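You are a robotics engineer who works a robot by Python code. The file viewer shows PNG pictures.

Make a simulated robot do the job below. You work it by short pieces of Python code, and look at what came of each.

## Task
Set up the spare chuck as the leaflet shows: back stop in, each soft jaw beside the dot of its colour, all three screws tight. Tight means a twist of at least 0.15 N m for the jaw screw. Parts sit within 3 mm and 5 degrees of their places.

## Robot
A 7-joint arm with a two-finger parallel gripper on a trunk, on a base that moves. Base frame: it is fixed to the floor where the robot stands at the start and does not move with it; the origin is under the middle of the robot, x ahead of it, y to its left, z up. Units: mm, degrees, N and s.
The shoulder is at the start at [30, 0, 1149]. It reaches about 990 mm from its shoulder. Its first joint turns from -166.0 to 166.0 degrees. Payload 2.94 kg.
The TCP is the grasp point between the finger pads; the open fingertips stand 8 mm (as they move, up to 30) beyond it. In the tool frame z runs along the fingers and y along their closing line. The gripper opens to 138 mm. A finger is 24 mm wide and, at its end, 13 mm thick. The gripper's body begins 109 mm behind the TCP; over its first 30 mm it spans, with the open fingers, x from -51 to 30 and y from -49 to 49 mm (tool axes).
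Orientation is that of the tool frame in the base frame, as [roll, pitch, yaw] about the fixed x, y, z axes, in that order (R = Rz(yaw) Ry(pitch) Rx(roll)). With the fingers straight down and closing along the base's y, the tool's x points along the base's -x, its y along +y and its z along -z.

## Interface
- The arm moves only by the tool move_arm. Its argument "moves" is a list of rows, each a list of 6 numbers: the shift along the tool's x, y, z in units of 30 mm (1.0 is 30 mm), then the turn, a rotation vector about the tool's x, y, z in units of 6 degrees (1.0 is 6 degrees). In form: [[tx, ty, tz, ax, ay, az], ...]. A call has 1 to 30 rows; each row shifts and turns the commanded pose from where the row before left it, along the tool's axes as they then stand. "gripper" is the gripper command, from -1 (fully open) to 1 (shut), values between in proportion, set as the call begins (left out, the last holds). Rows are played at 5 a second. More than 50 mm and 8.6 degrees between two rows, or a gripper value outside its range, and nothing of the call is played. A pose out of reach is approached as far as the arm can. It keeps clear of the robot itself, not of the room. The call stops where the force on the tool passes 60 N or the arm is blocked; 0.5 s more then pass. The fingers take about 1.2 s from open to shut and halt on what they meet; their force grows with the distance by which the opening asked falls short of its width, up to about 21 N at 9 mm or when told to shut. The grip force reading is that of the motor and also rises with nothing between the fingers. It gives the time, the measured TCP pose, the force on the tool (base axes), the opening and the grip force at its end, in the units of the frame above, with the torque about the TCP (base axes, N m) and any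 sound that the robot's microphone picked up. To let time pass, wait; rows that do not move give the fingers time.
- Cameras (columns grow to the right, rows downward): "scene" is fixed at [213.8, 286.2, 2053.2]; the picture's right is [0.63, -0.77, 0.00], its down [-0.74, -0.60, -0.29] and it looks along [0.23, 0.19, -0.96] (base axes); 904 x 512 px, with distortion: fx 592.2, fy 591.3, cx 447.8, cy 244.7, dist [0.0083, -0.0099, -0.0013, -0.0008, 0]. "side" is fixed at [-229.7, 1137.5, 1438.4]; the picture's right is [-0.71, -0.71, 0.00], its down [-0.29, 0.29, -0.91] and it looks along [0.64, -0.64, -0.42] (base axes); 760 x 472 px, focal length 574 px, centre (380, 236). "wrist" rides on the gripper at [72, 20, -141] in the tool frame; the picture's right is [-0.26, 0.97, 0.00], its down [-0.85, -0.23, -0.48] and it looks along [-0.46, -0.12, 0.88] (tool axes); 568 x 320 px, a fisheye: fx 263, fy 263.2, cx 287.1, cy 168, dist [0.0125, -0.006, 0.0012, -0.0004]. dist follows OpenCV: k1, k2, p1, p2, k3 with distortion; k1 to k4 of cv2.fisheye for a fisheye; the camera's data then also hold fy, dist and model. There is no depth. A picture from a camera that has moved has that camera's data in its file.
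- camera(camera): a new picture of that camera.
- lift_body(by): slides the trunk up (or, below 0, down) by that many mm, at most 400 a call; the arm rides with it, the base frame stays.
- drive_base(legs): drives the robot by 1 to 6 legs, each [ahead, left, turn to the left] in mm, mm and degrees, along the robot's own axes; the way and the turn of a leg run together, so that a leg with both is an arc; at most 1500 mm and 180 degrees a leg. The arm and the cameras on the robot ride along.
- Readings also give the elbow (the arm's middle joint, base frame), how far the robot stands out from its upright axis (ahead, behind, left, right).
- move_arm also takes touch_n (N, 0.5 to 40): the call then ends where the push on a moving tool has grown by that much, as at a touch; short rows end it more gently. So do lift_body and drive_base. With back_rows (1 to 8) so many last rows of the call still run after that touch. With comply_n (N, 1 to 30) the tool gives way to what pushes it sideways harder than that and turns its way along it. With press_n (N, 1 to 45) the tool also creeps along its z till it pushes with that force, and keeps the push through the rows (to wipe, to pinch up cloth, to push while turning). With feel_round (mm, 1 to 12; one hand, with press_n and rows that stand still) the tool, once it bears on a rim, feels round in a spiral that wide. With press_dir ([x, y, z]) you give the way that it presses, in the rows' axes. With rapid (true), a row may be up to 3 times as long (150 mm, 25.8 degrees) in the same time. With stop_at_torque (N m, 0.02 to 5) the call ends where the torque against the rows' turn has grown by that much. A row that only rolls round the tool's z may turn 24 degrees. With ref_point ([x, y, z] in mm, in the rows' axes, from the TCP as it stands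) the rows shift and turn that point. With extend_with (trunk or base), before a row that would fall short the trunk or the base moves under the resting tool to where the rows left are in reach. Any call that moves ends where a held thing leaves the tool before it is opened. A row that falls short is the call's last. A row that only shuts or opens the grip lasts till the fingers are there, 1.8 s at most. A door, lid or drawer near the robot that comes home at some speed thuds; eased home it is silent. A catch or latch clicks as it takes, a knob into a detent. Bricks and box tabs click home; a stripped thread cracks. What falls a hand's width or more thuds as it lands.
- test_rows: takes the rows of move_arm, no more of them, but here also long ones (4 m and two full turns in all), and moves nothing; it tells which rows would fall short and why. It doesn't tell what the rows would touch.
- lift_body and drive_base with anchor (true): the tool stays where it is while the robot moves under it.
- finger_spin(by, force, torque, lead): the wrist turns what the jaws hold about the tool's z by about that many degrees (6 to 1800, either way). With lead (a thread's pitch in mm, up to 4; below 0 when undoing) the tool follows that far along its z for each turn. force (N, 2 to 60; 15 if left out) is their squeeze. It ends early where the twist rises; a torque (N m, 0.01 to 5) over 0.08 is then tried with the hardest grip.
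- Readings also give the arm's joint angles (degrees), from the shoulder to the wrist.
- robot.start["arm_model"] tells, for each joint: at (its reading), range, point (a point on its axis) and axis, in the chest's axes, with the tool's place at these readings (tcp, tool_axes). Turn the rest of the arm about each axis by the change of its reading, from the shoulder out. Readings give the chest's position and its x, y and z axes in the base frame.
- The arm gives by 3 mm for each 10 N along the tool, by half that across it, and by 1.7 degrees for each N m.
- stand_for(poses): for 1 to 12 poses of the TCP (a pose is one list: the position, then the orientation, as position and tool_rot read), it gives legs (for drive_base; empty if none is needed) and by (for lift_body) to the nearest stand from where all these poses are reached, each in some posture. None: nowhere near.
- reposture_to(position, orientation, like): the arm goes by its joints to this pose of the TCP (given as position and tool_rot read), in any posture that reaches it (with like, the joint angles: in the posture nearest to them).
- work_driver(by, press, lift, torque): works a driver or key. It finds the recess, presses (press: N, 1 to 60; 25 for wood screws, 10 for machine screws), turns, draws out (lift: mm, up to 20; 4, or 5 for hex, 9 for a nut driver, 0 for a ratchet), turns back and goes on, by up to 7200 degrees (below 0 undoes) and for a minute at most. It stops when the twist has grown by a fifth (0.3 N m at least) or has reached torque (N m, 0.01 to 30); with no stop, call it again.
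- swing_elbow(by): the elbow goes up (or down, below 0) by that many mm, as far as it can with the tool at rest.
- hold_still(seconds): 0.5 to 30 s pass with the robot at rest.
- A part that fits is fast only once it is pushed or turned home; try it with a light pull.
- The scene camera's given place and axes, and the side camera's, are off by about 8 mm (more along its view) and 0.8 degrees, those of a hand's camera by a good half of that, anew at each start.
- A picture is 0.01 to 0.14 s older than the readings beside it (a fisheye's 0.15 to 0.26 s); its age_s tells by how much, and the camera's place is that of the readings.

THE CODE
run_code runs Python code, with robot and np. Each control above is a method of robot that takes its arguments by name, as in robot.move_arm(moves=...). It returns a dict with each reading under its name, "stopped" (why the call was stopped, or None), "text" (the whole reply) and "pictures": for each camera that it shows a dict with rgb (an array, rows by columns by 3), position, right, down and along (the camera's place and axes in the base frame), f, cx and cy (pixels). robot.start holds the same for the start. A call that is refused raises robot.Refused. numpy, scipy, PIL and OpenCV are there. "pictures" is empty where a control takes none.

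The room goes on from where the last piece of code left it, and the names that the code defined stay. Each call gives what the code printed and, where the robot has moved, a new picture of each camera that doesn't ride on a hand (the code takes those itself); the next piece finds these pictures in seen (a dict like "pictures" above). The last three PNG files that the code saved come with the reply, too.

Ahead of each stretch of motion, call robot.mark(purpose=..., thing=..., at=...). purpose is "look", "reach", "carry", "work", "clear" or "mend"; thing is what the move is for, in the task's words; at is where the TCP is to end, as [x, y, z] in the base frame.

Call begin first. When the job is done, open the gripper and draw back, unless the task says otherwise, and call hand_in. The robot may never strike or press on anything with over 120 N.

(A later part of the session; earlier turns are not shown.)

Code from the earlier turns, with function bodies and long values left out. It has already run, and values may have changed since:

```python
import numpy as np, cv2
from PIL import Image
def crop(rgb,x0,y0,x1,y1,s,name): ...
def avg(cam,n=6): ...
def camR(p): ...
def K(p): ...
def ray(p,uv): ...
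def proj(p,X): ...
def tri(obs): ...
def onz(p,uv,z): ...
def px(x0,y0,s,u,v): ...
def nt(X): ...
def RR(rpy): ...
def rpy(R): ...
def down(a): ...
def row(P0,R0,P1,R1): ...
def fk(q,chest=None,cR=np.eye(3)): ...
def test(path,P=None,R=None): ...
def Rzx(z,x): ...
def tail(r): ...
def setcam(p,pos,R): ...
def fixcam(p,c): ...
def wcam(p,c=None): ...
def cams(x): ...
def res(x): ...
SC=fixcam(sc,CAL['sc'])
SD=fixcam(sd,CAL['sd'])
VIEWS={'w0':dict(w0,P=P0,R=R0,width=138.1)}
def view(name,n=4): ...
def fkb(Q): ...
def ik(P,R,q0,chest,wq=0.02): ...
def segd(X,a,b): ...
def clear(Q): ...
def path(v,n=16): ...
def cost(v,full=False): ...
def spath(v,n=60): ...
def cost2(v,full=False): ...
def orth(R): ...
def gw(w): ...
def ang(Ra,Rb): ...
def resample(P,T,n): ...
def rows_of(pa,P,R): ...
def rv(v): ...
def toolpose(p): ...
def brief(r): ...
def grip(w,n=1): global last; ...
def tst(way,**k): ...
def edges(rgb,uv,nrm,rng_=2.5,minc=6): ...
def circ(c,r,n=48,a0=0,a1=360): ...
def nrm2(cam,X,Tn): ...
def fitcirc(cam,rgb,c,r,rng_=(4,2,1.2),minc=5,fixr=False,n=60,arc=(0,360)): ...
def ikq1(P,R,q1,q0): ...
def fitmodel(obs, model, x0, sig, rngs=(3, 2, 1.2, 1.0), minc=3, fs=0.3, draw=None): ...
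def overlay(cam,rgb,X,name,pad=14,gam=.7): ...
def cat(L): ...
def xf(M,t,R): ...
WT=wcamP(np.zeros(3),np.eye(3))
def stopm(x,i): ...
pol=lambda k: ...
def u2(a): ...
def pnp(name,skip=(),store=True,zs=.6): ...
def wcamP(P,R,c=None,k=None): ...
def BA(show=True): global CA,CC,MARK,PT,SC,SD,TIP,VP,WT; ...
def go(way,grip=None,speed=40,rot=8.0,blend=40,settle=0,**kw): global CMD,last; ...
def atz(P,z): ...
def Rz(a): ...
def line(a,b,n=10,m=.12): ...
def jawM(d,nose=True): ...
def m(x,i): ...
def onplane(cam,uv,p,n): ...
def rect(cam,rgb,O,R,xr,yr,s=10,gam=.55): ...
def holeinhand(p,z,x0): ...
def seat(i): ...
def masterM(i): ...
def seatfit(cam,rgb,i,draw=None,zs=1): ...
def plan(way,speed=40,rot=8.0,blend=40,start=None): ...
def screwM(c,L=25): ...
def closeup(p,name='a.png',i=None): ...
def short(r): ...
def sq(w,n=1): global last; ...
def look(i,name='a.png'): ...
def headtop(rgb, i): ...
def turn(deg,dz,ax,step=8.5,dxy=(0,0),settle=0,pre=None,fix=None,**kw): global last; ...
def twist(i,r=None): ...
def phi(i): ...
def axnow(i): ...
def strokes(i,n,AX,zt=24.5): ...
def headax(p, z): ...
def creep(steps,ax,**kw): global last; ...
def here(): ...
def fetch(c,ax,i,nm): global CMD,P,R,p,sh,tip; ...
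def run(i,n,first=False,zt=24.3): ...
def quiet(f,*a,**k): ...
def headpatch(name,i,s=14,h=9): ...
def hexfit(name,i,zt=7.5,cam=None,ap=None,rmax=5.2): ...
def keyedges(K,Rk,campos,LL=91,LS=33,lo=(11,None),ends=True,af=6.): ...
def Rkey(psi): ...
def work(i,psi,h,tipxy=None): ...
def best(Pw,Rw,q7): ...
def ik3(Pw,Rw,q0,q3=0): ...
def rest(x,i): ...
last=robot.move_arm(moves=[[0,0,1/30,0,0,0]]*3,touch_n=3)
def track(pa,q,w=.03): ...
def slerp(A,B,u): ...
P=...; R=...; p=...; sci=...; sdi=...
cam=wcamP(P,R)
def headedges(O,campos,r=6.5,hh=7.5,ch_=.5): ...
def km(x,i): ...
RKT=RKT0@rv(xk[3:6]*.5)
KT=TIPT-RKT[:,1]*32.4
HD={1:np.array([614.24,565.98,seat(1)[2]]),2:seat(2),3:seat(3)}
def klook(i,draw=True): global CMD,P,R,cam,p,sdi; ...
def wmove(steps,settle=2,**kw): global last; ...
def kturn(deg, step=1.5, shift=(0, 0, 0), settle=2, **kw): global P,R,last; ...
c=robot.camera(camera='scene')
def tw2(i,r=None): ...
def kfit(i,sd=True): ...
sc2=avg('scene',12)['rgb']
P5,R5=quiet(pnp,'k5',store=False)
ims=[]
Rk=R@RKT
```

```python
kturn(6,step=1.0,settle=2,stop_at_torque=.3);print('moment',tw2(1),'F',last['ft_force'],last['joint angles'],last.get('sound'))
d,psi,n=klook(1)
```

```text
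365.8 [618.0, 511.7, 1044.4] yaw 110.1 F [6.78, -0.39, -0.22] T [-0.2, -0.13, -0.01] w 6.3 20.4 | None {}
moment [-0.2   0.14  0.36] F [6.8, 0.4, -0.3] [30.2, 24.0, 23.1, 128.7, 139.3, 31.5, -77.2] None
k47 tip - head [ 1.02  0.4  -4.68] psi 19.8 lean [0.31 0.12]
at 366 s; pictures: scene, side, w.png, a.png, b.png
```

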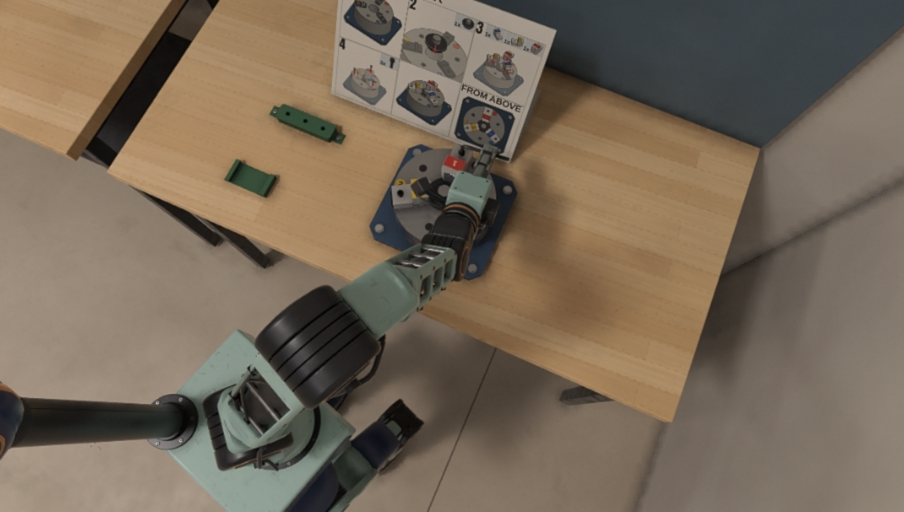

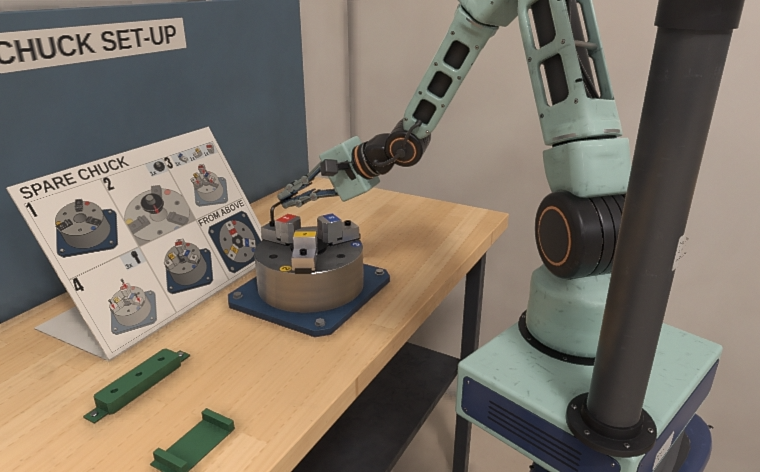

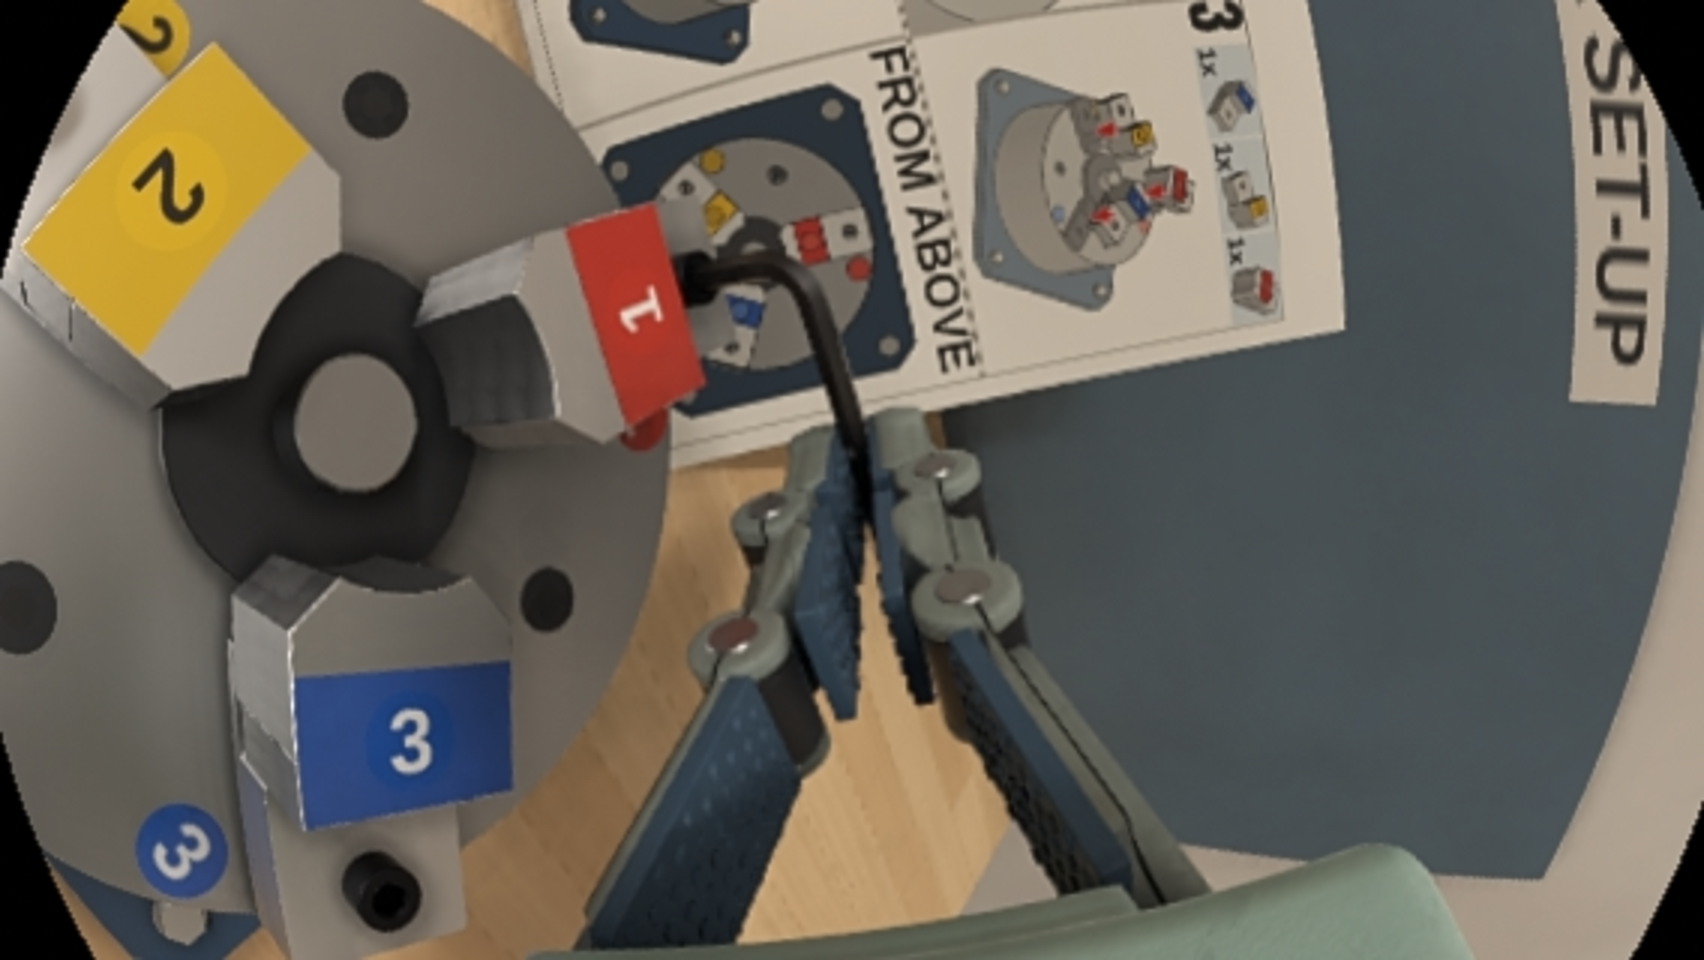

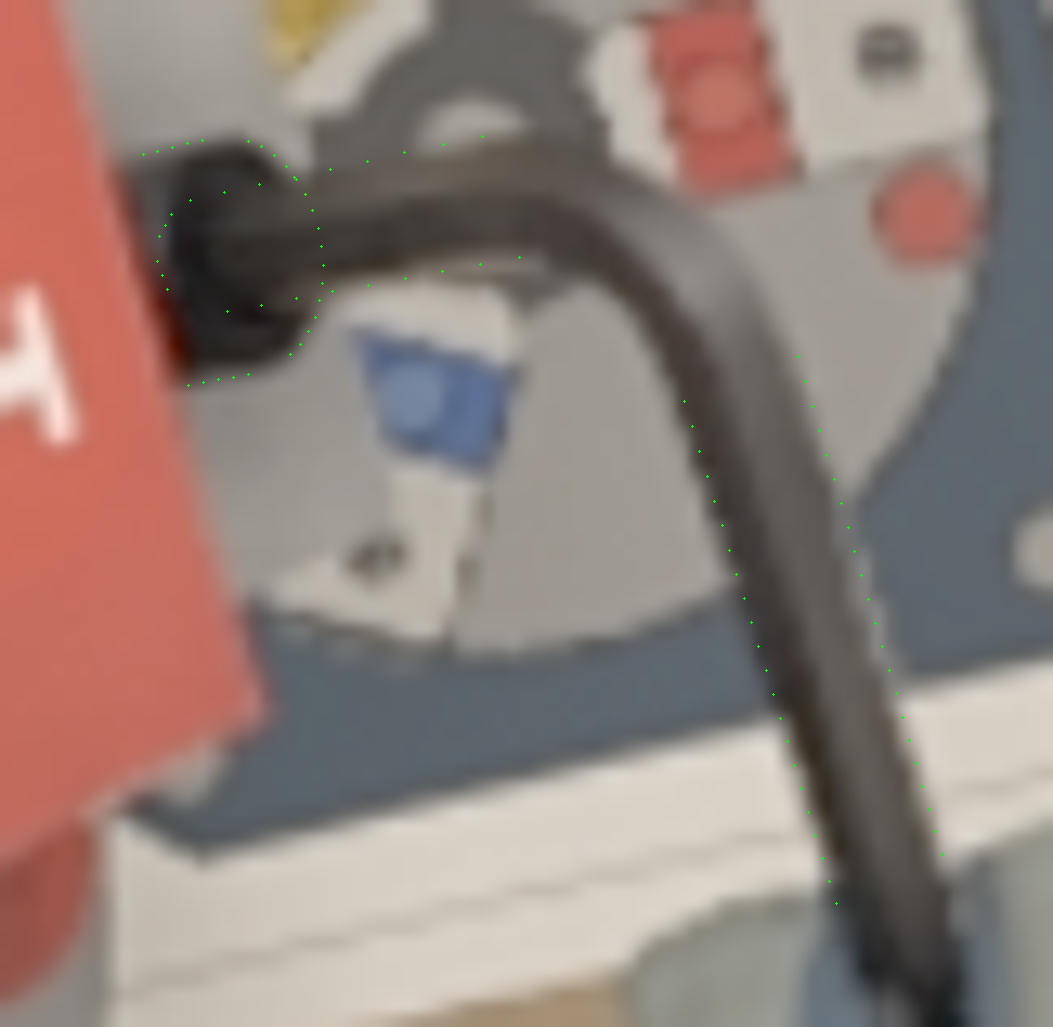

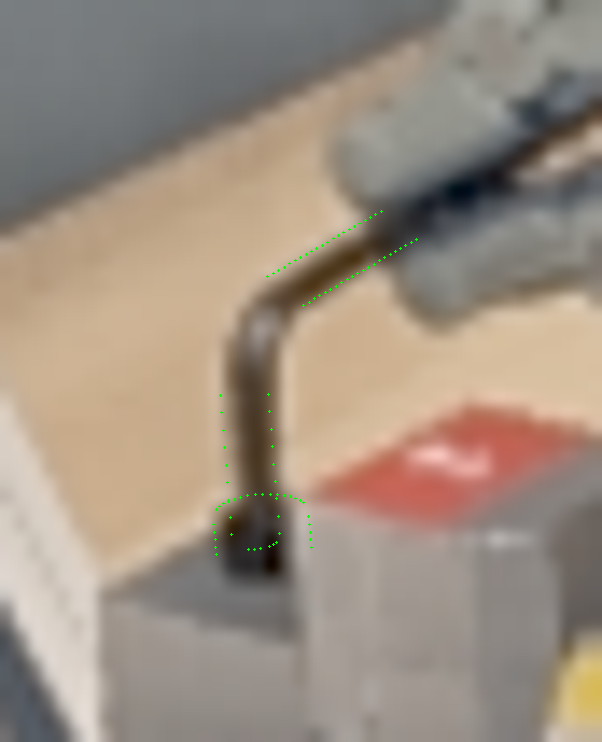

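```python
for n_ in ('k43','k44','k45','k46','k47'): _=hexfit(n_,3,zt=7.5)
Image.fromarray(np.hstack([np.clip(headpatch(n_,3,s=18,h=8)*7,0,255).astype(np.uint8) for n_ in ('k43','k44','k45','k46','k47')])).save('c.png')
ob2=[(wcamP(*quiet(pnp,n_,store=False)),VIEWS[n_]['rgb']) for n_ in('k45','k47','w38','w39','s1c')]
xh=fitmodel(ob2,lambda x,i:headedges(x[:3],np.array(ob2[i][0]['position']),x[3]),np.r_[seat(3)+[0,0,7.5],6.32],[1,1,.2,.1],rngs=(2,1.5,1.2));print(seat(3))
HD[3]=atz(xh[:3],seat(3)[2])
robot.mark(purpose='clear',thing='jaw screw',at=[float(v) for v in P+[0,0,12]])
kturn(-3.5,step=1.8,settle=0);print(tw2(1))
if np.linalg.norm(last['ft_force'])<5:
    wmove([[0,0,1.5],[0,0,2.5],[0,0,4]],settle=0,touch_n=7);P=P+[0,0,8]
```

```text
k43 3 flat normal 38.6 cost 904 977 fit [-0.42  0.2   3.24 21.26  4.76  0.36]
k44 3 flat normal 39.2 cost 613 667 fit [-0.41  0.16  3.19 18.64  3.76  0.36]
k45 3 flat normal 44.0 cost 345 378 fit [-0.36  0.44  3.21 17.78  2.46  0.37]
k46 3 flat normal 46.2 cost 288 348 fit [-0.38  0.36  3.15 19.91  2.51  0.47]
k47 3 flat normal 40.7 cost 209 267 fit [-0.38  0.31  3.17 19.55  0.87  0.48]
fit [ 515.13  464.43 1007.67    6.35] sg [0.05 0.08 0.12 0.03] n 130 med 0.13 inl 0.99
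[ 515.13  464.28 1000.11]
366.5 [619.3, 511.3, 1043.8] yaw 113.0 F [3.4, 0.5, -0.4] T [-0.03, -0.12, -0.1] w 6.3 20.1 | None {}
[-0.03  0.01  0.09]
367.6 [619.8, 511.4, 1051.0] yaw 113.1 F [-0.2, 0.9, -0.3] T [-0.01, 0.02, -0.02] w 6.3 19.8 | None {}
at 368 s; pictures: scene, side, c.png
```

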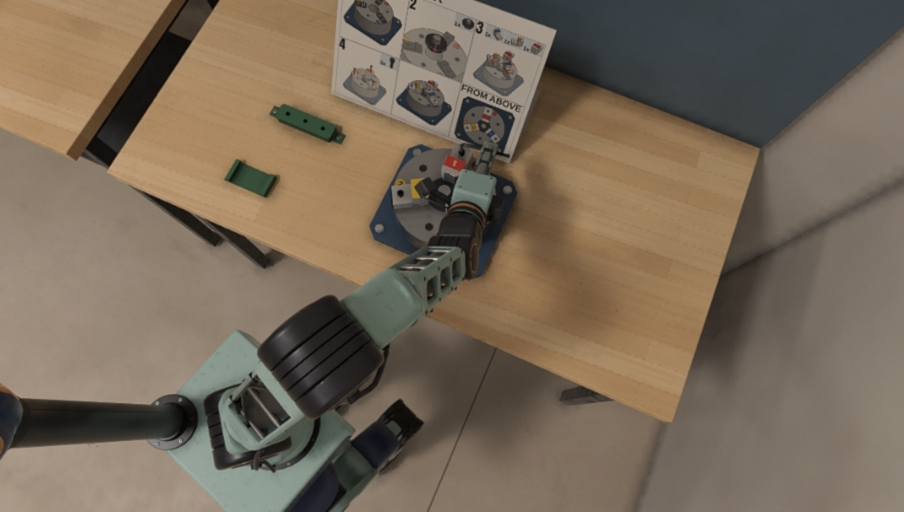

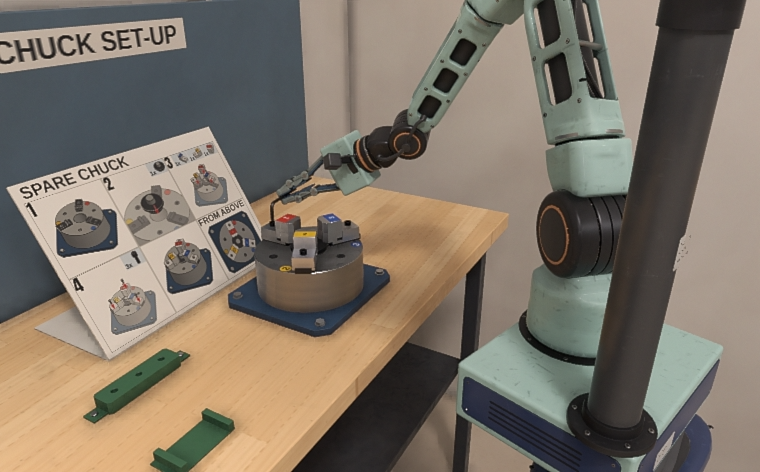

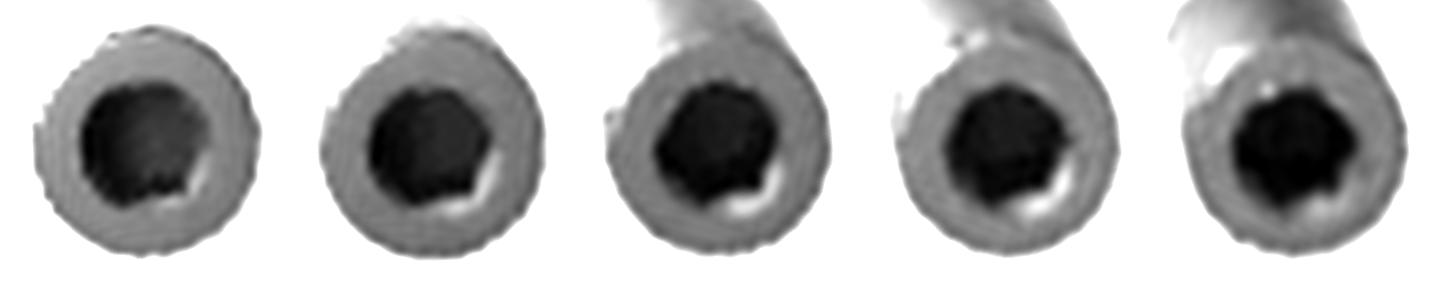

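```python
CMD=[P,R];Pw,Rw=work(3,41,10,HD[3])
way=[(P+[0,0,24],R),(Pw+[0,0,18],Rw),(Pw,Rw)]
t_=tst(way,speed=25,blend=20);print(t_)
if 'every row' in t_:
    robot.mark(purpose='carry',thing='hex key',at=[float(v) for v in Pw-[0,0,14]])
    go(way,speed=25,blend=20,settle=3)
    d,psi,n=klook(3)
    sci=avg('scene',10)['rgb'];obs=[(cam,p['rgb']),(SD,sdi),(SC,sci)]
    def km(x,i): return keyedges(P+R@(KT+x[:3]),R@RKT@rv(x[3:6]),obs[i][0]['position'],91,32.4,lo=(11,38),af=5.52)
    xk=fitmodel(obs,km,np.zeros(6),[.5,.3,1.5,2,1.5,1.5],rngs=(2.5,2,1.5,1.2))
    Rk=R@RKT@rv(xk[3:6]);print('tip-head',P+R@(KT+xk[:3])+Rk[:,1]*32.4-HD[3]-[0,0,7.5],'lean',np.degrees(Rk[:2,1]))
    X=lambda j:np.vstack([km(xk,j)[0],headedges(HD[3]+[0,0,7.5],np.array(obs[j][0]['position']),6.32)[0]])
    for j,nm in enumerate('abc'): overlay(*obs[j],X(j),nm+'.png',14,.6)
```

```text
every row is in reach
{'stopped': None, 'time_s': 369.9, 'position': [535.3, 414.3, 1059.9], 'tool_rot': [119.7, -0.3, 130.7], 'ft_force': [0.7, -0.2, 0.2], 'ft_torque': [-0.02, -0.03, -0.03], 'gripper_width': 6.3, 'finger_force': 20.1, 'joint angles': [54.9, 25.0, 22.4, 122.5, 76.9, 50.3, -48.0]} {'mean force': [0.32, -0.2, -0.45], "joints allow a turn about the tool's z of": [220.0, -240.0]}
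rows 11 err [-1.58  0.44  0.56] 0.72
k48 tip - head [-2.22  0.59 10.61] psi 40.4 lean [-0.21  0.15]
fit [ 0.19 -0.11 -0.23  0.11 -0.35  0.1 ] sg [0.12 0.09 0.19 0.42 0.38 0.3 ] n 192 med 0.15 inl 0.91
tip-head [-2.53  0.65 10.63] lean [-0.19  0.29]
a.png origin 200 68 scale 11
b.png origin 329 177 scale 14
c.png origin 452 198 scale 14
at 370 s; pictures: scene, side, a.png, b.png, c.png
```

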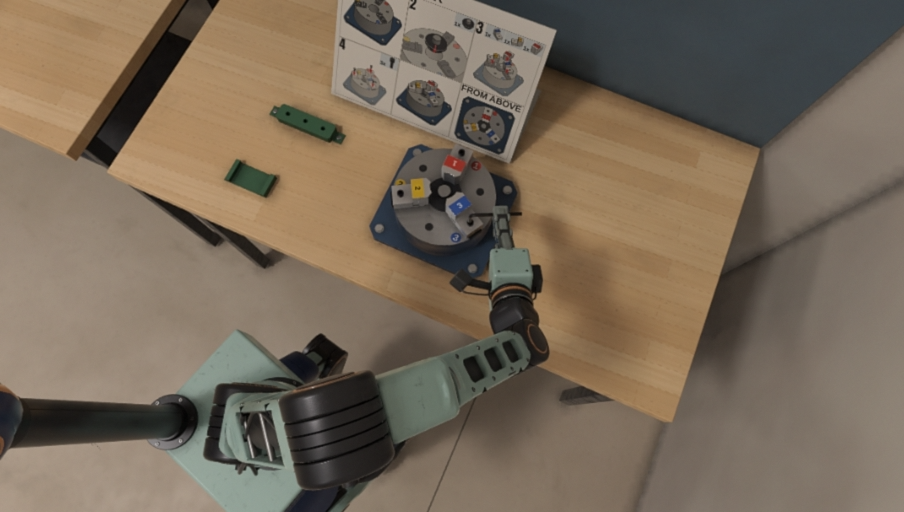

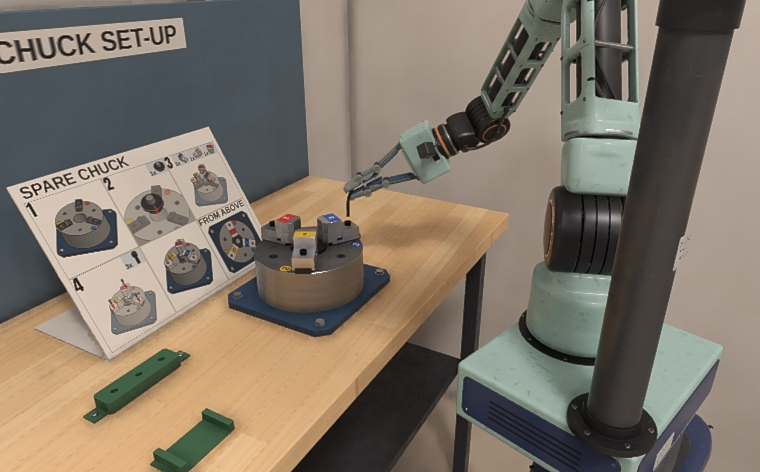

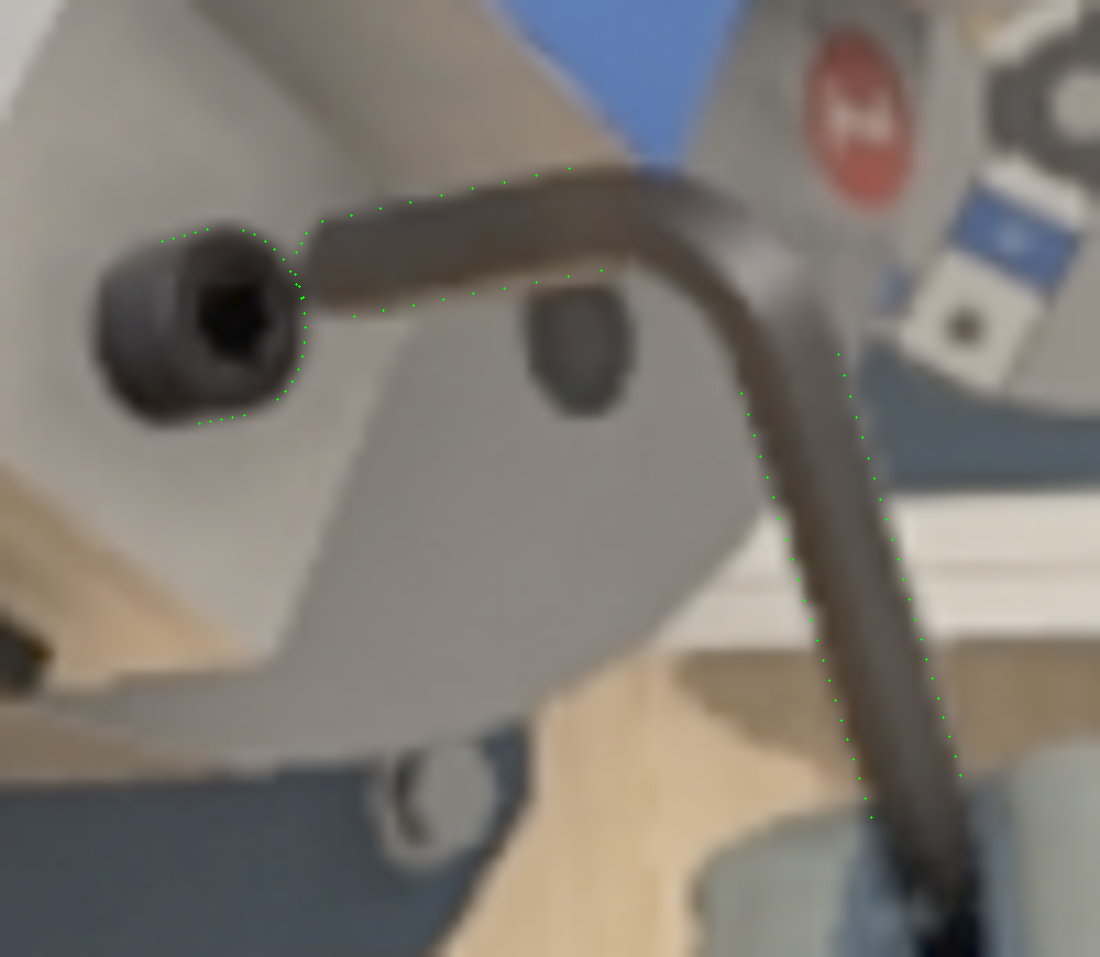

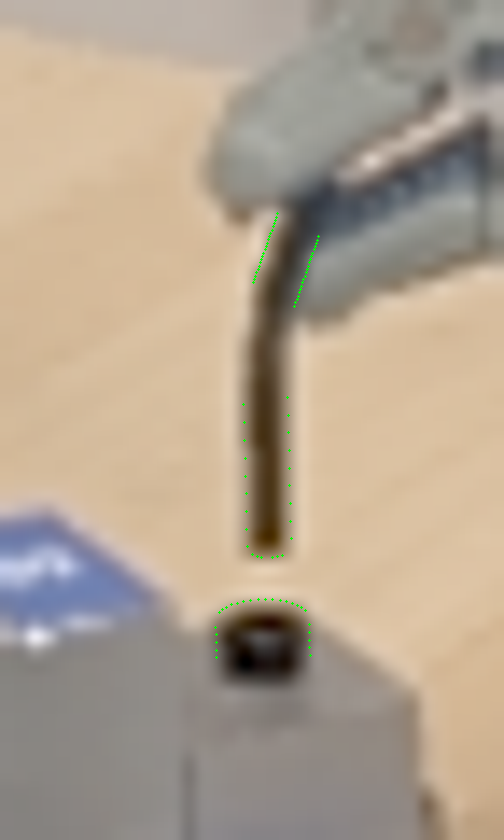

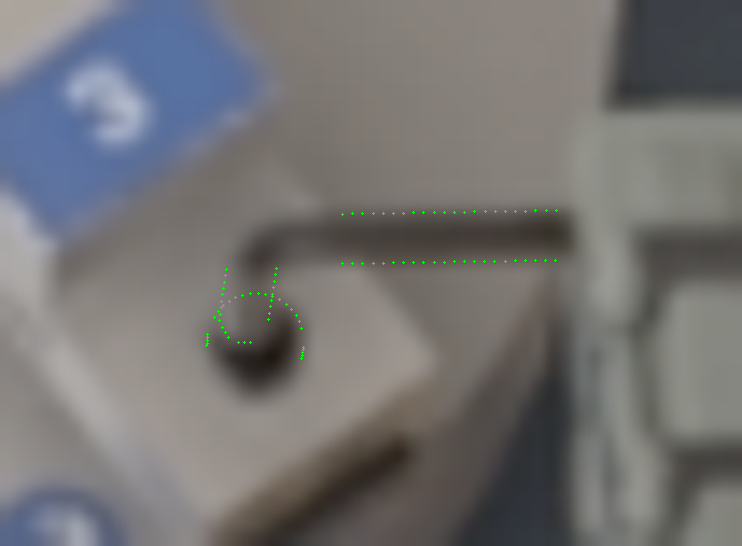

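```python
KT=KT+.7*xk[:3];RKT=RKT@rv(.7*xk[3:6]);TIPT=KT+RKT[:,1]*32.4
CMD=[P,R]
go([work(3,40.4,5,HD[3]),work(3,40.4,2,HD[3])],speed=4,blend=1,settle=2)
d,psi,n=klook(3)
if np.linalg.norm(d[:2])<1.6 and d[2]>.8:
    robot.mark(purpose='work',thing='jaw screw',at=[float(v) for v in work(3,20,-4,HD[3])[0]])
    dz=(d[2]+4.2-.6)/8
    wmove([[-d[0]*.9,-d[1]*.9,-.6]]+[[0,0,-dz]]*8,touch_n=2.5)
    d,psi,n=klook(3)
```

```text
{'stopped': None, 'time_s': 371.2, 'position': [537.3, 413.9, 1051.4], 'tool_rot': [119.7, -0.3, 130.7], 'ft_force': [-0.4, -0.5, -0.4], 'ft_torque': [-0.01, 0.03, 0.02], 'gripper_width': 6.3, 'finger_force': 20.2, 'joint angles': [54.7, 26.3, 22.3, 122.2, 77.4, 49.7, -49.2]} {'mean force': [0.2, -0.32, -0.26], "joints allow a turn about the tool's z of": [220.0, -240.0]}
rows 6 err [ 0.94  0.32 -0.01] 0.44
k49 tip - head [-0.18 -0.24  2.45] psi 40.7 lean [-0.18  0.28]
373.6 [537.7, 414.1, 1043.6] yaw 130.7 F [-0.07, 0.16, 0.18] T [0.04, -0.05, 0.01] w 6.3 21.0 | None {}
k50 tip - head [ 0.1   0.08 -5.09] psi 40.7 lean [-0.16  0.35]
at 374 s; pictures: scene, side, w.png, a.png, b.png
```

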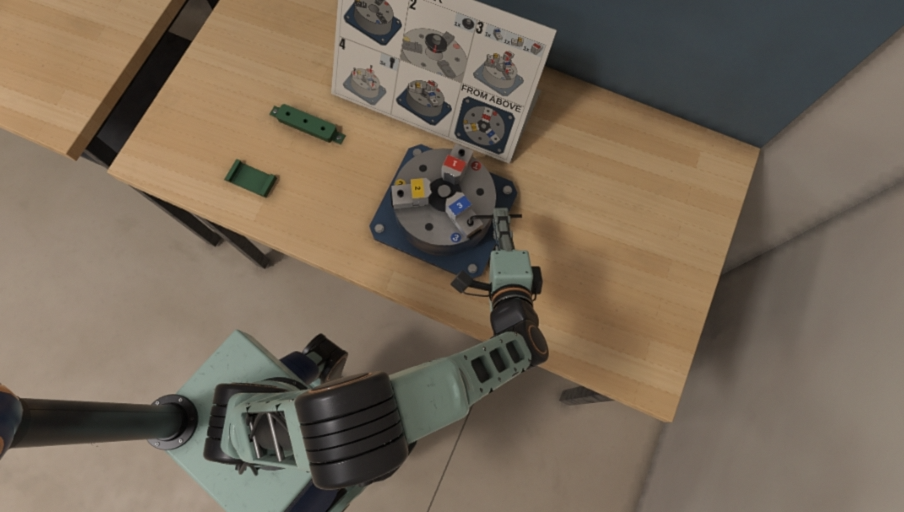

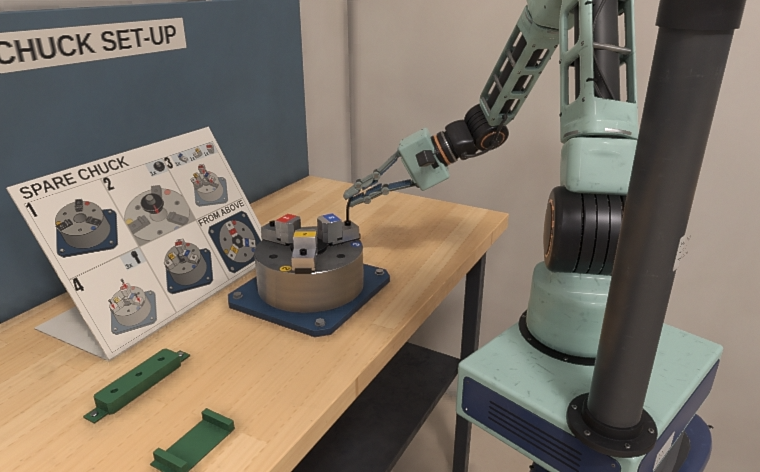

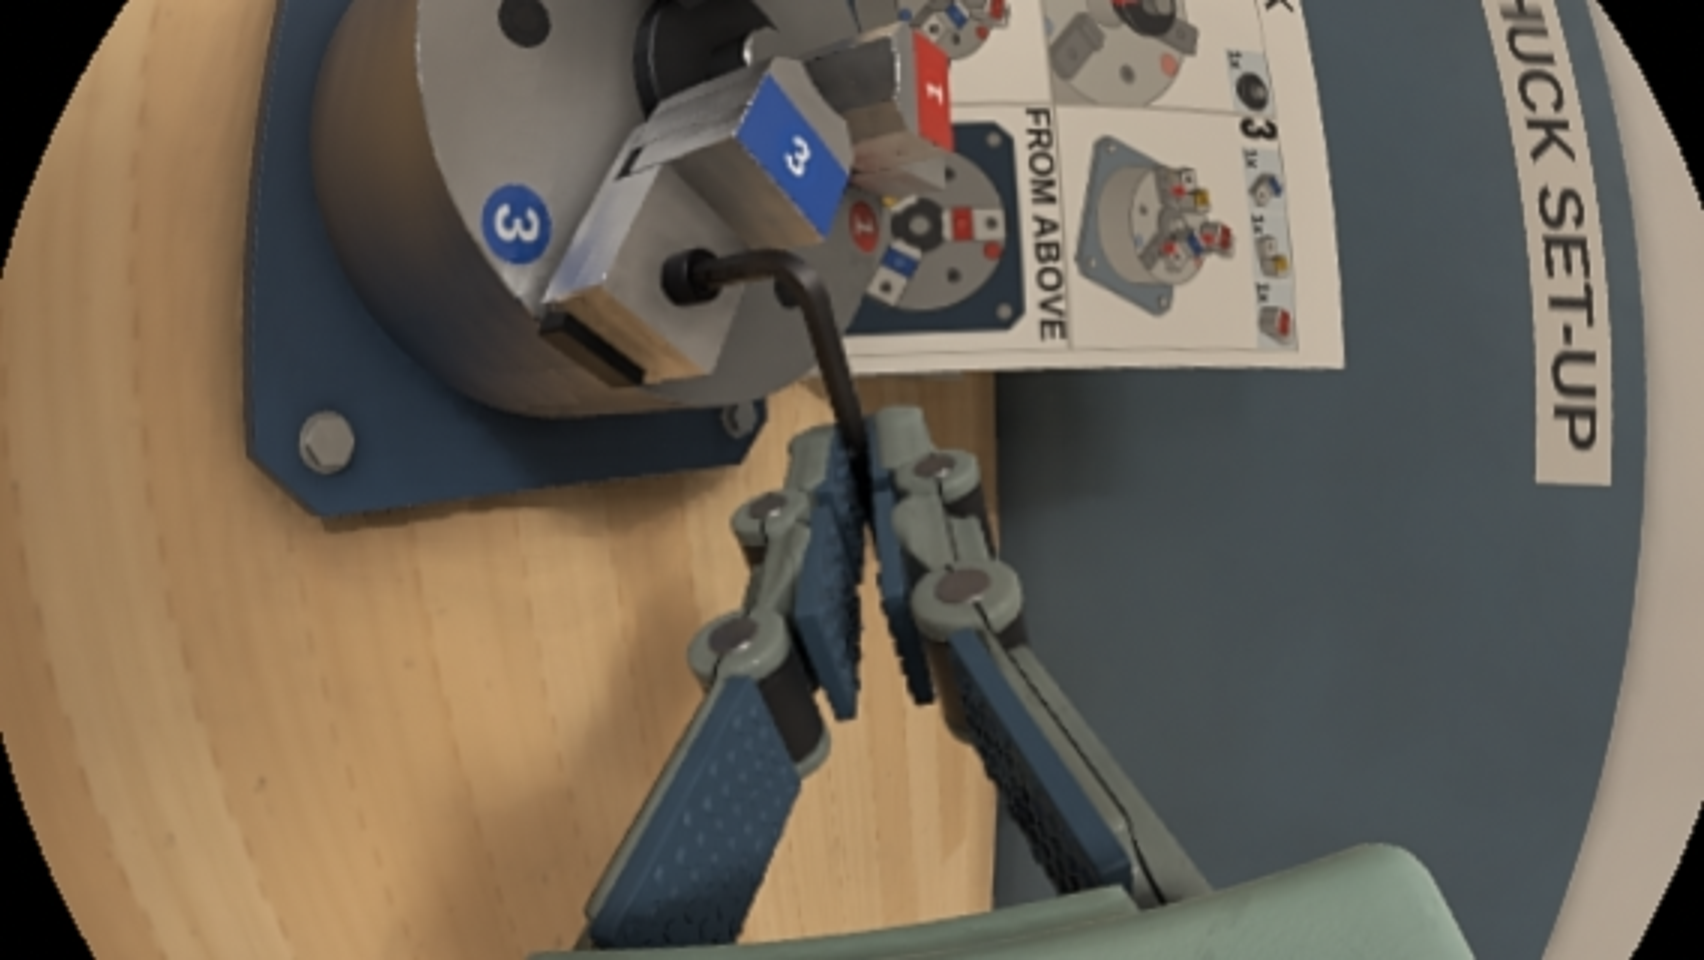

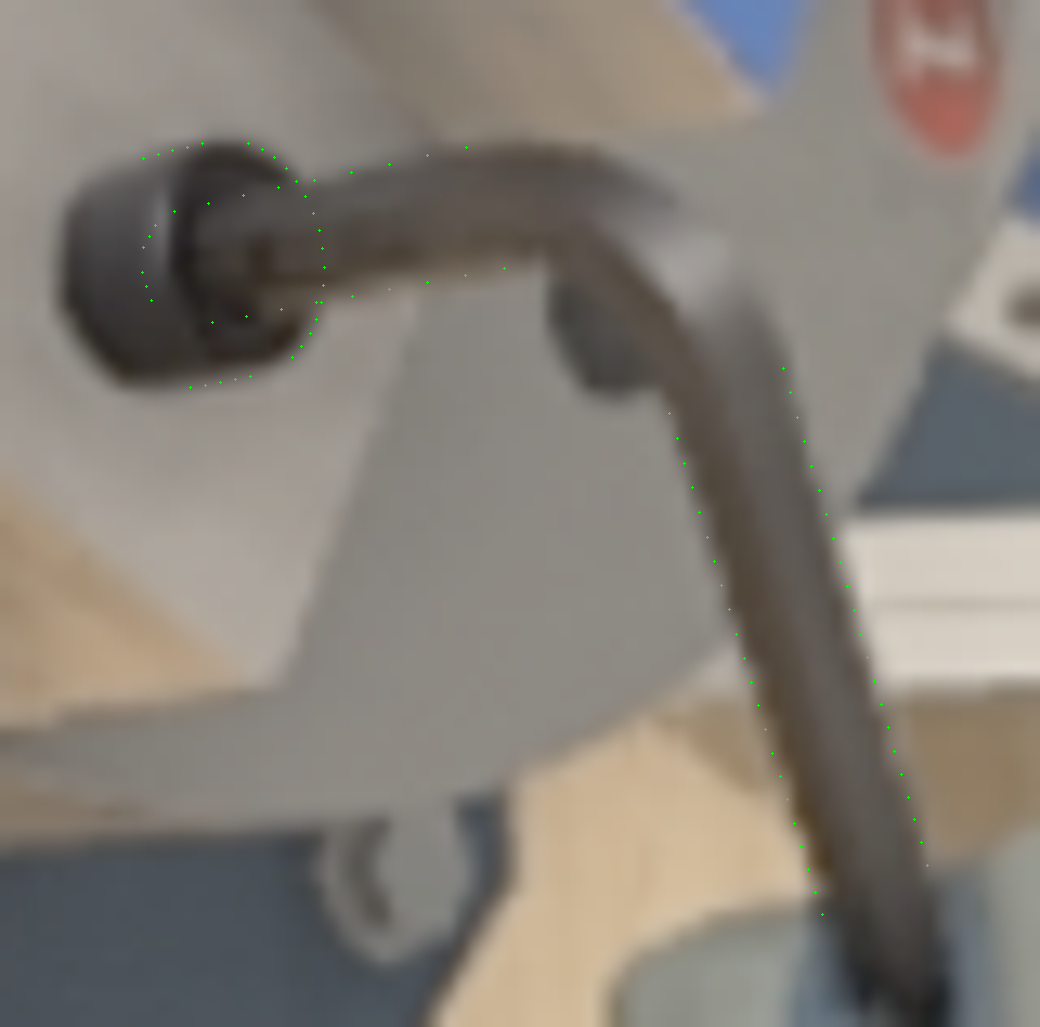

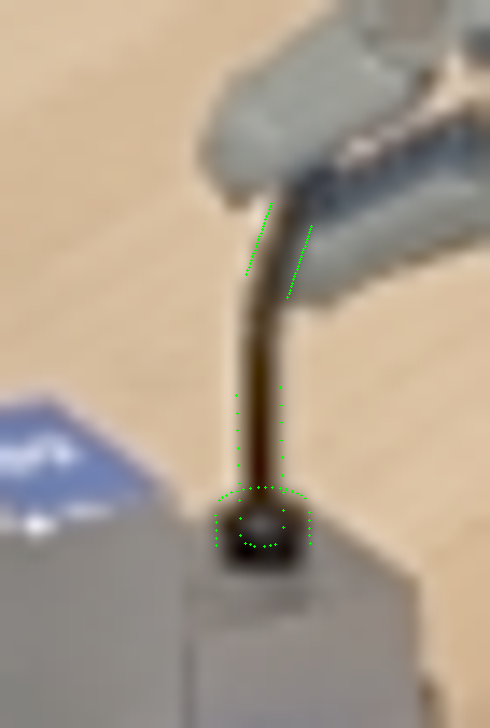

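```python
def tighten(i,first=16,maxdeg=28):
    tot=0;deg=first
    while True:
        kturn(deg,step=1.4 if tot==0 else 1.1,settle=2,stop_at_torque=.3);tot+=deg;M=tw2(i)
        print('turned',tot,'moment',M,'F',last['ft_force'],last['joint angles'],last.get('sound'))
        d,psi,n=klook(i)
        if last['stopped'] or M[2]>=.29 or tot>=maxdeg or np.linalg.norm(last['ft_force'])>12: break
        deg=float(np.clip((.35-M[2])/.02,3,7))
tighten(3)
```

```text
378.1 [523.5, 411.4, 1045.2] yaw 114.9 F [3.19, 2.42, 0.46] T [-0.15, -0.12, 0.15] w 6.3 20.7 | None {}
turned 16 moment [-0.26  0.03  0.37] F [3.9, 2.1, 0.5] [55.1, 19.8, 24.1, 135.7, 104.0, 42.3, -63.9] None
k51 tip - head [ 1.05  0.71 -4.63] psi 24.9 lean [ 0.22 -0.28]
at 378 s; pictures: scene, side, w.png, a.png, b.png
```

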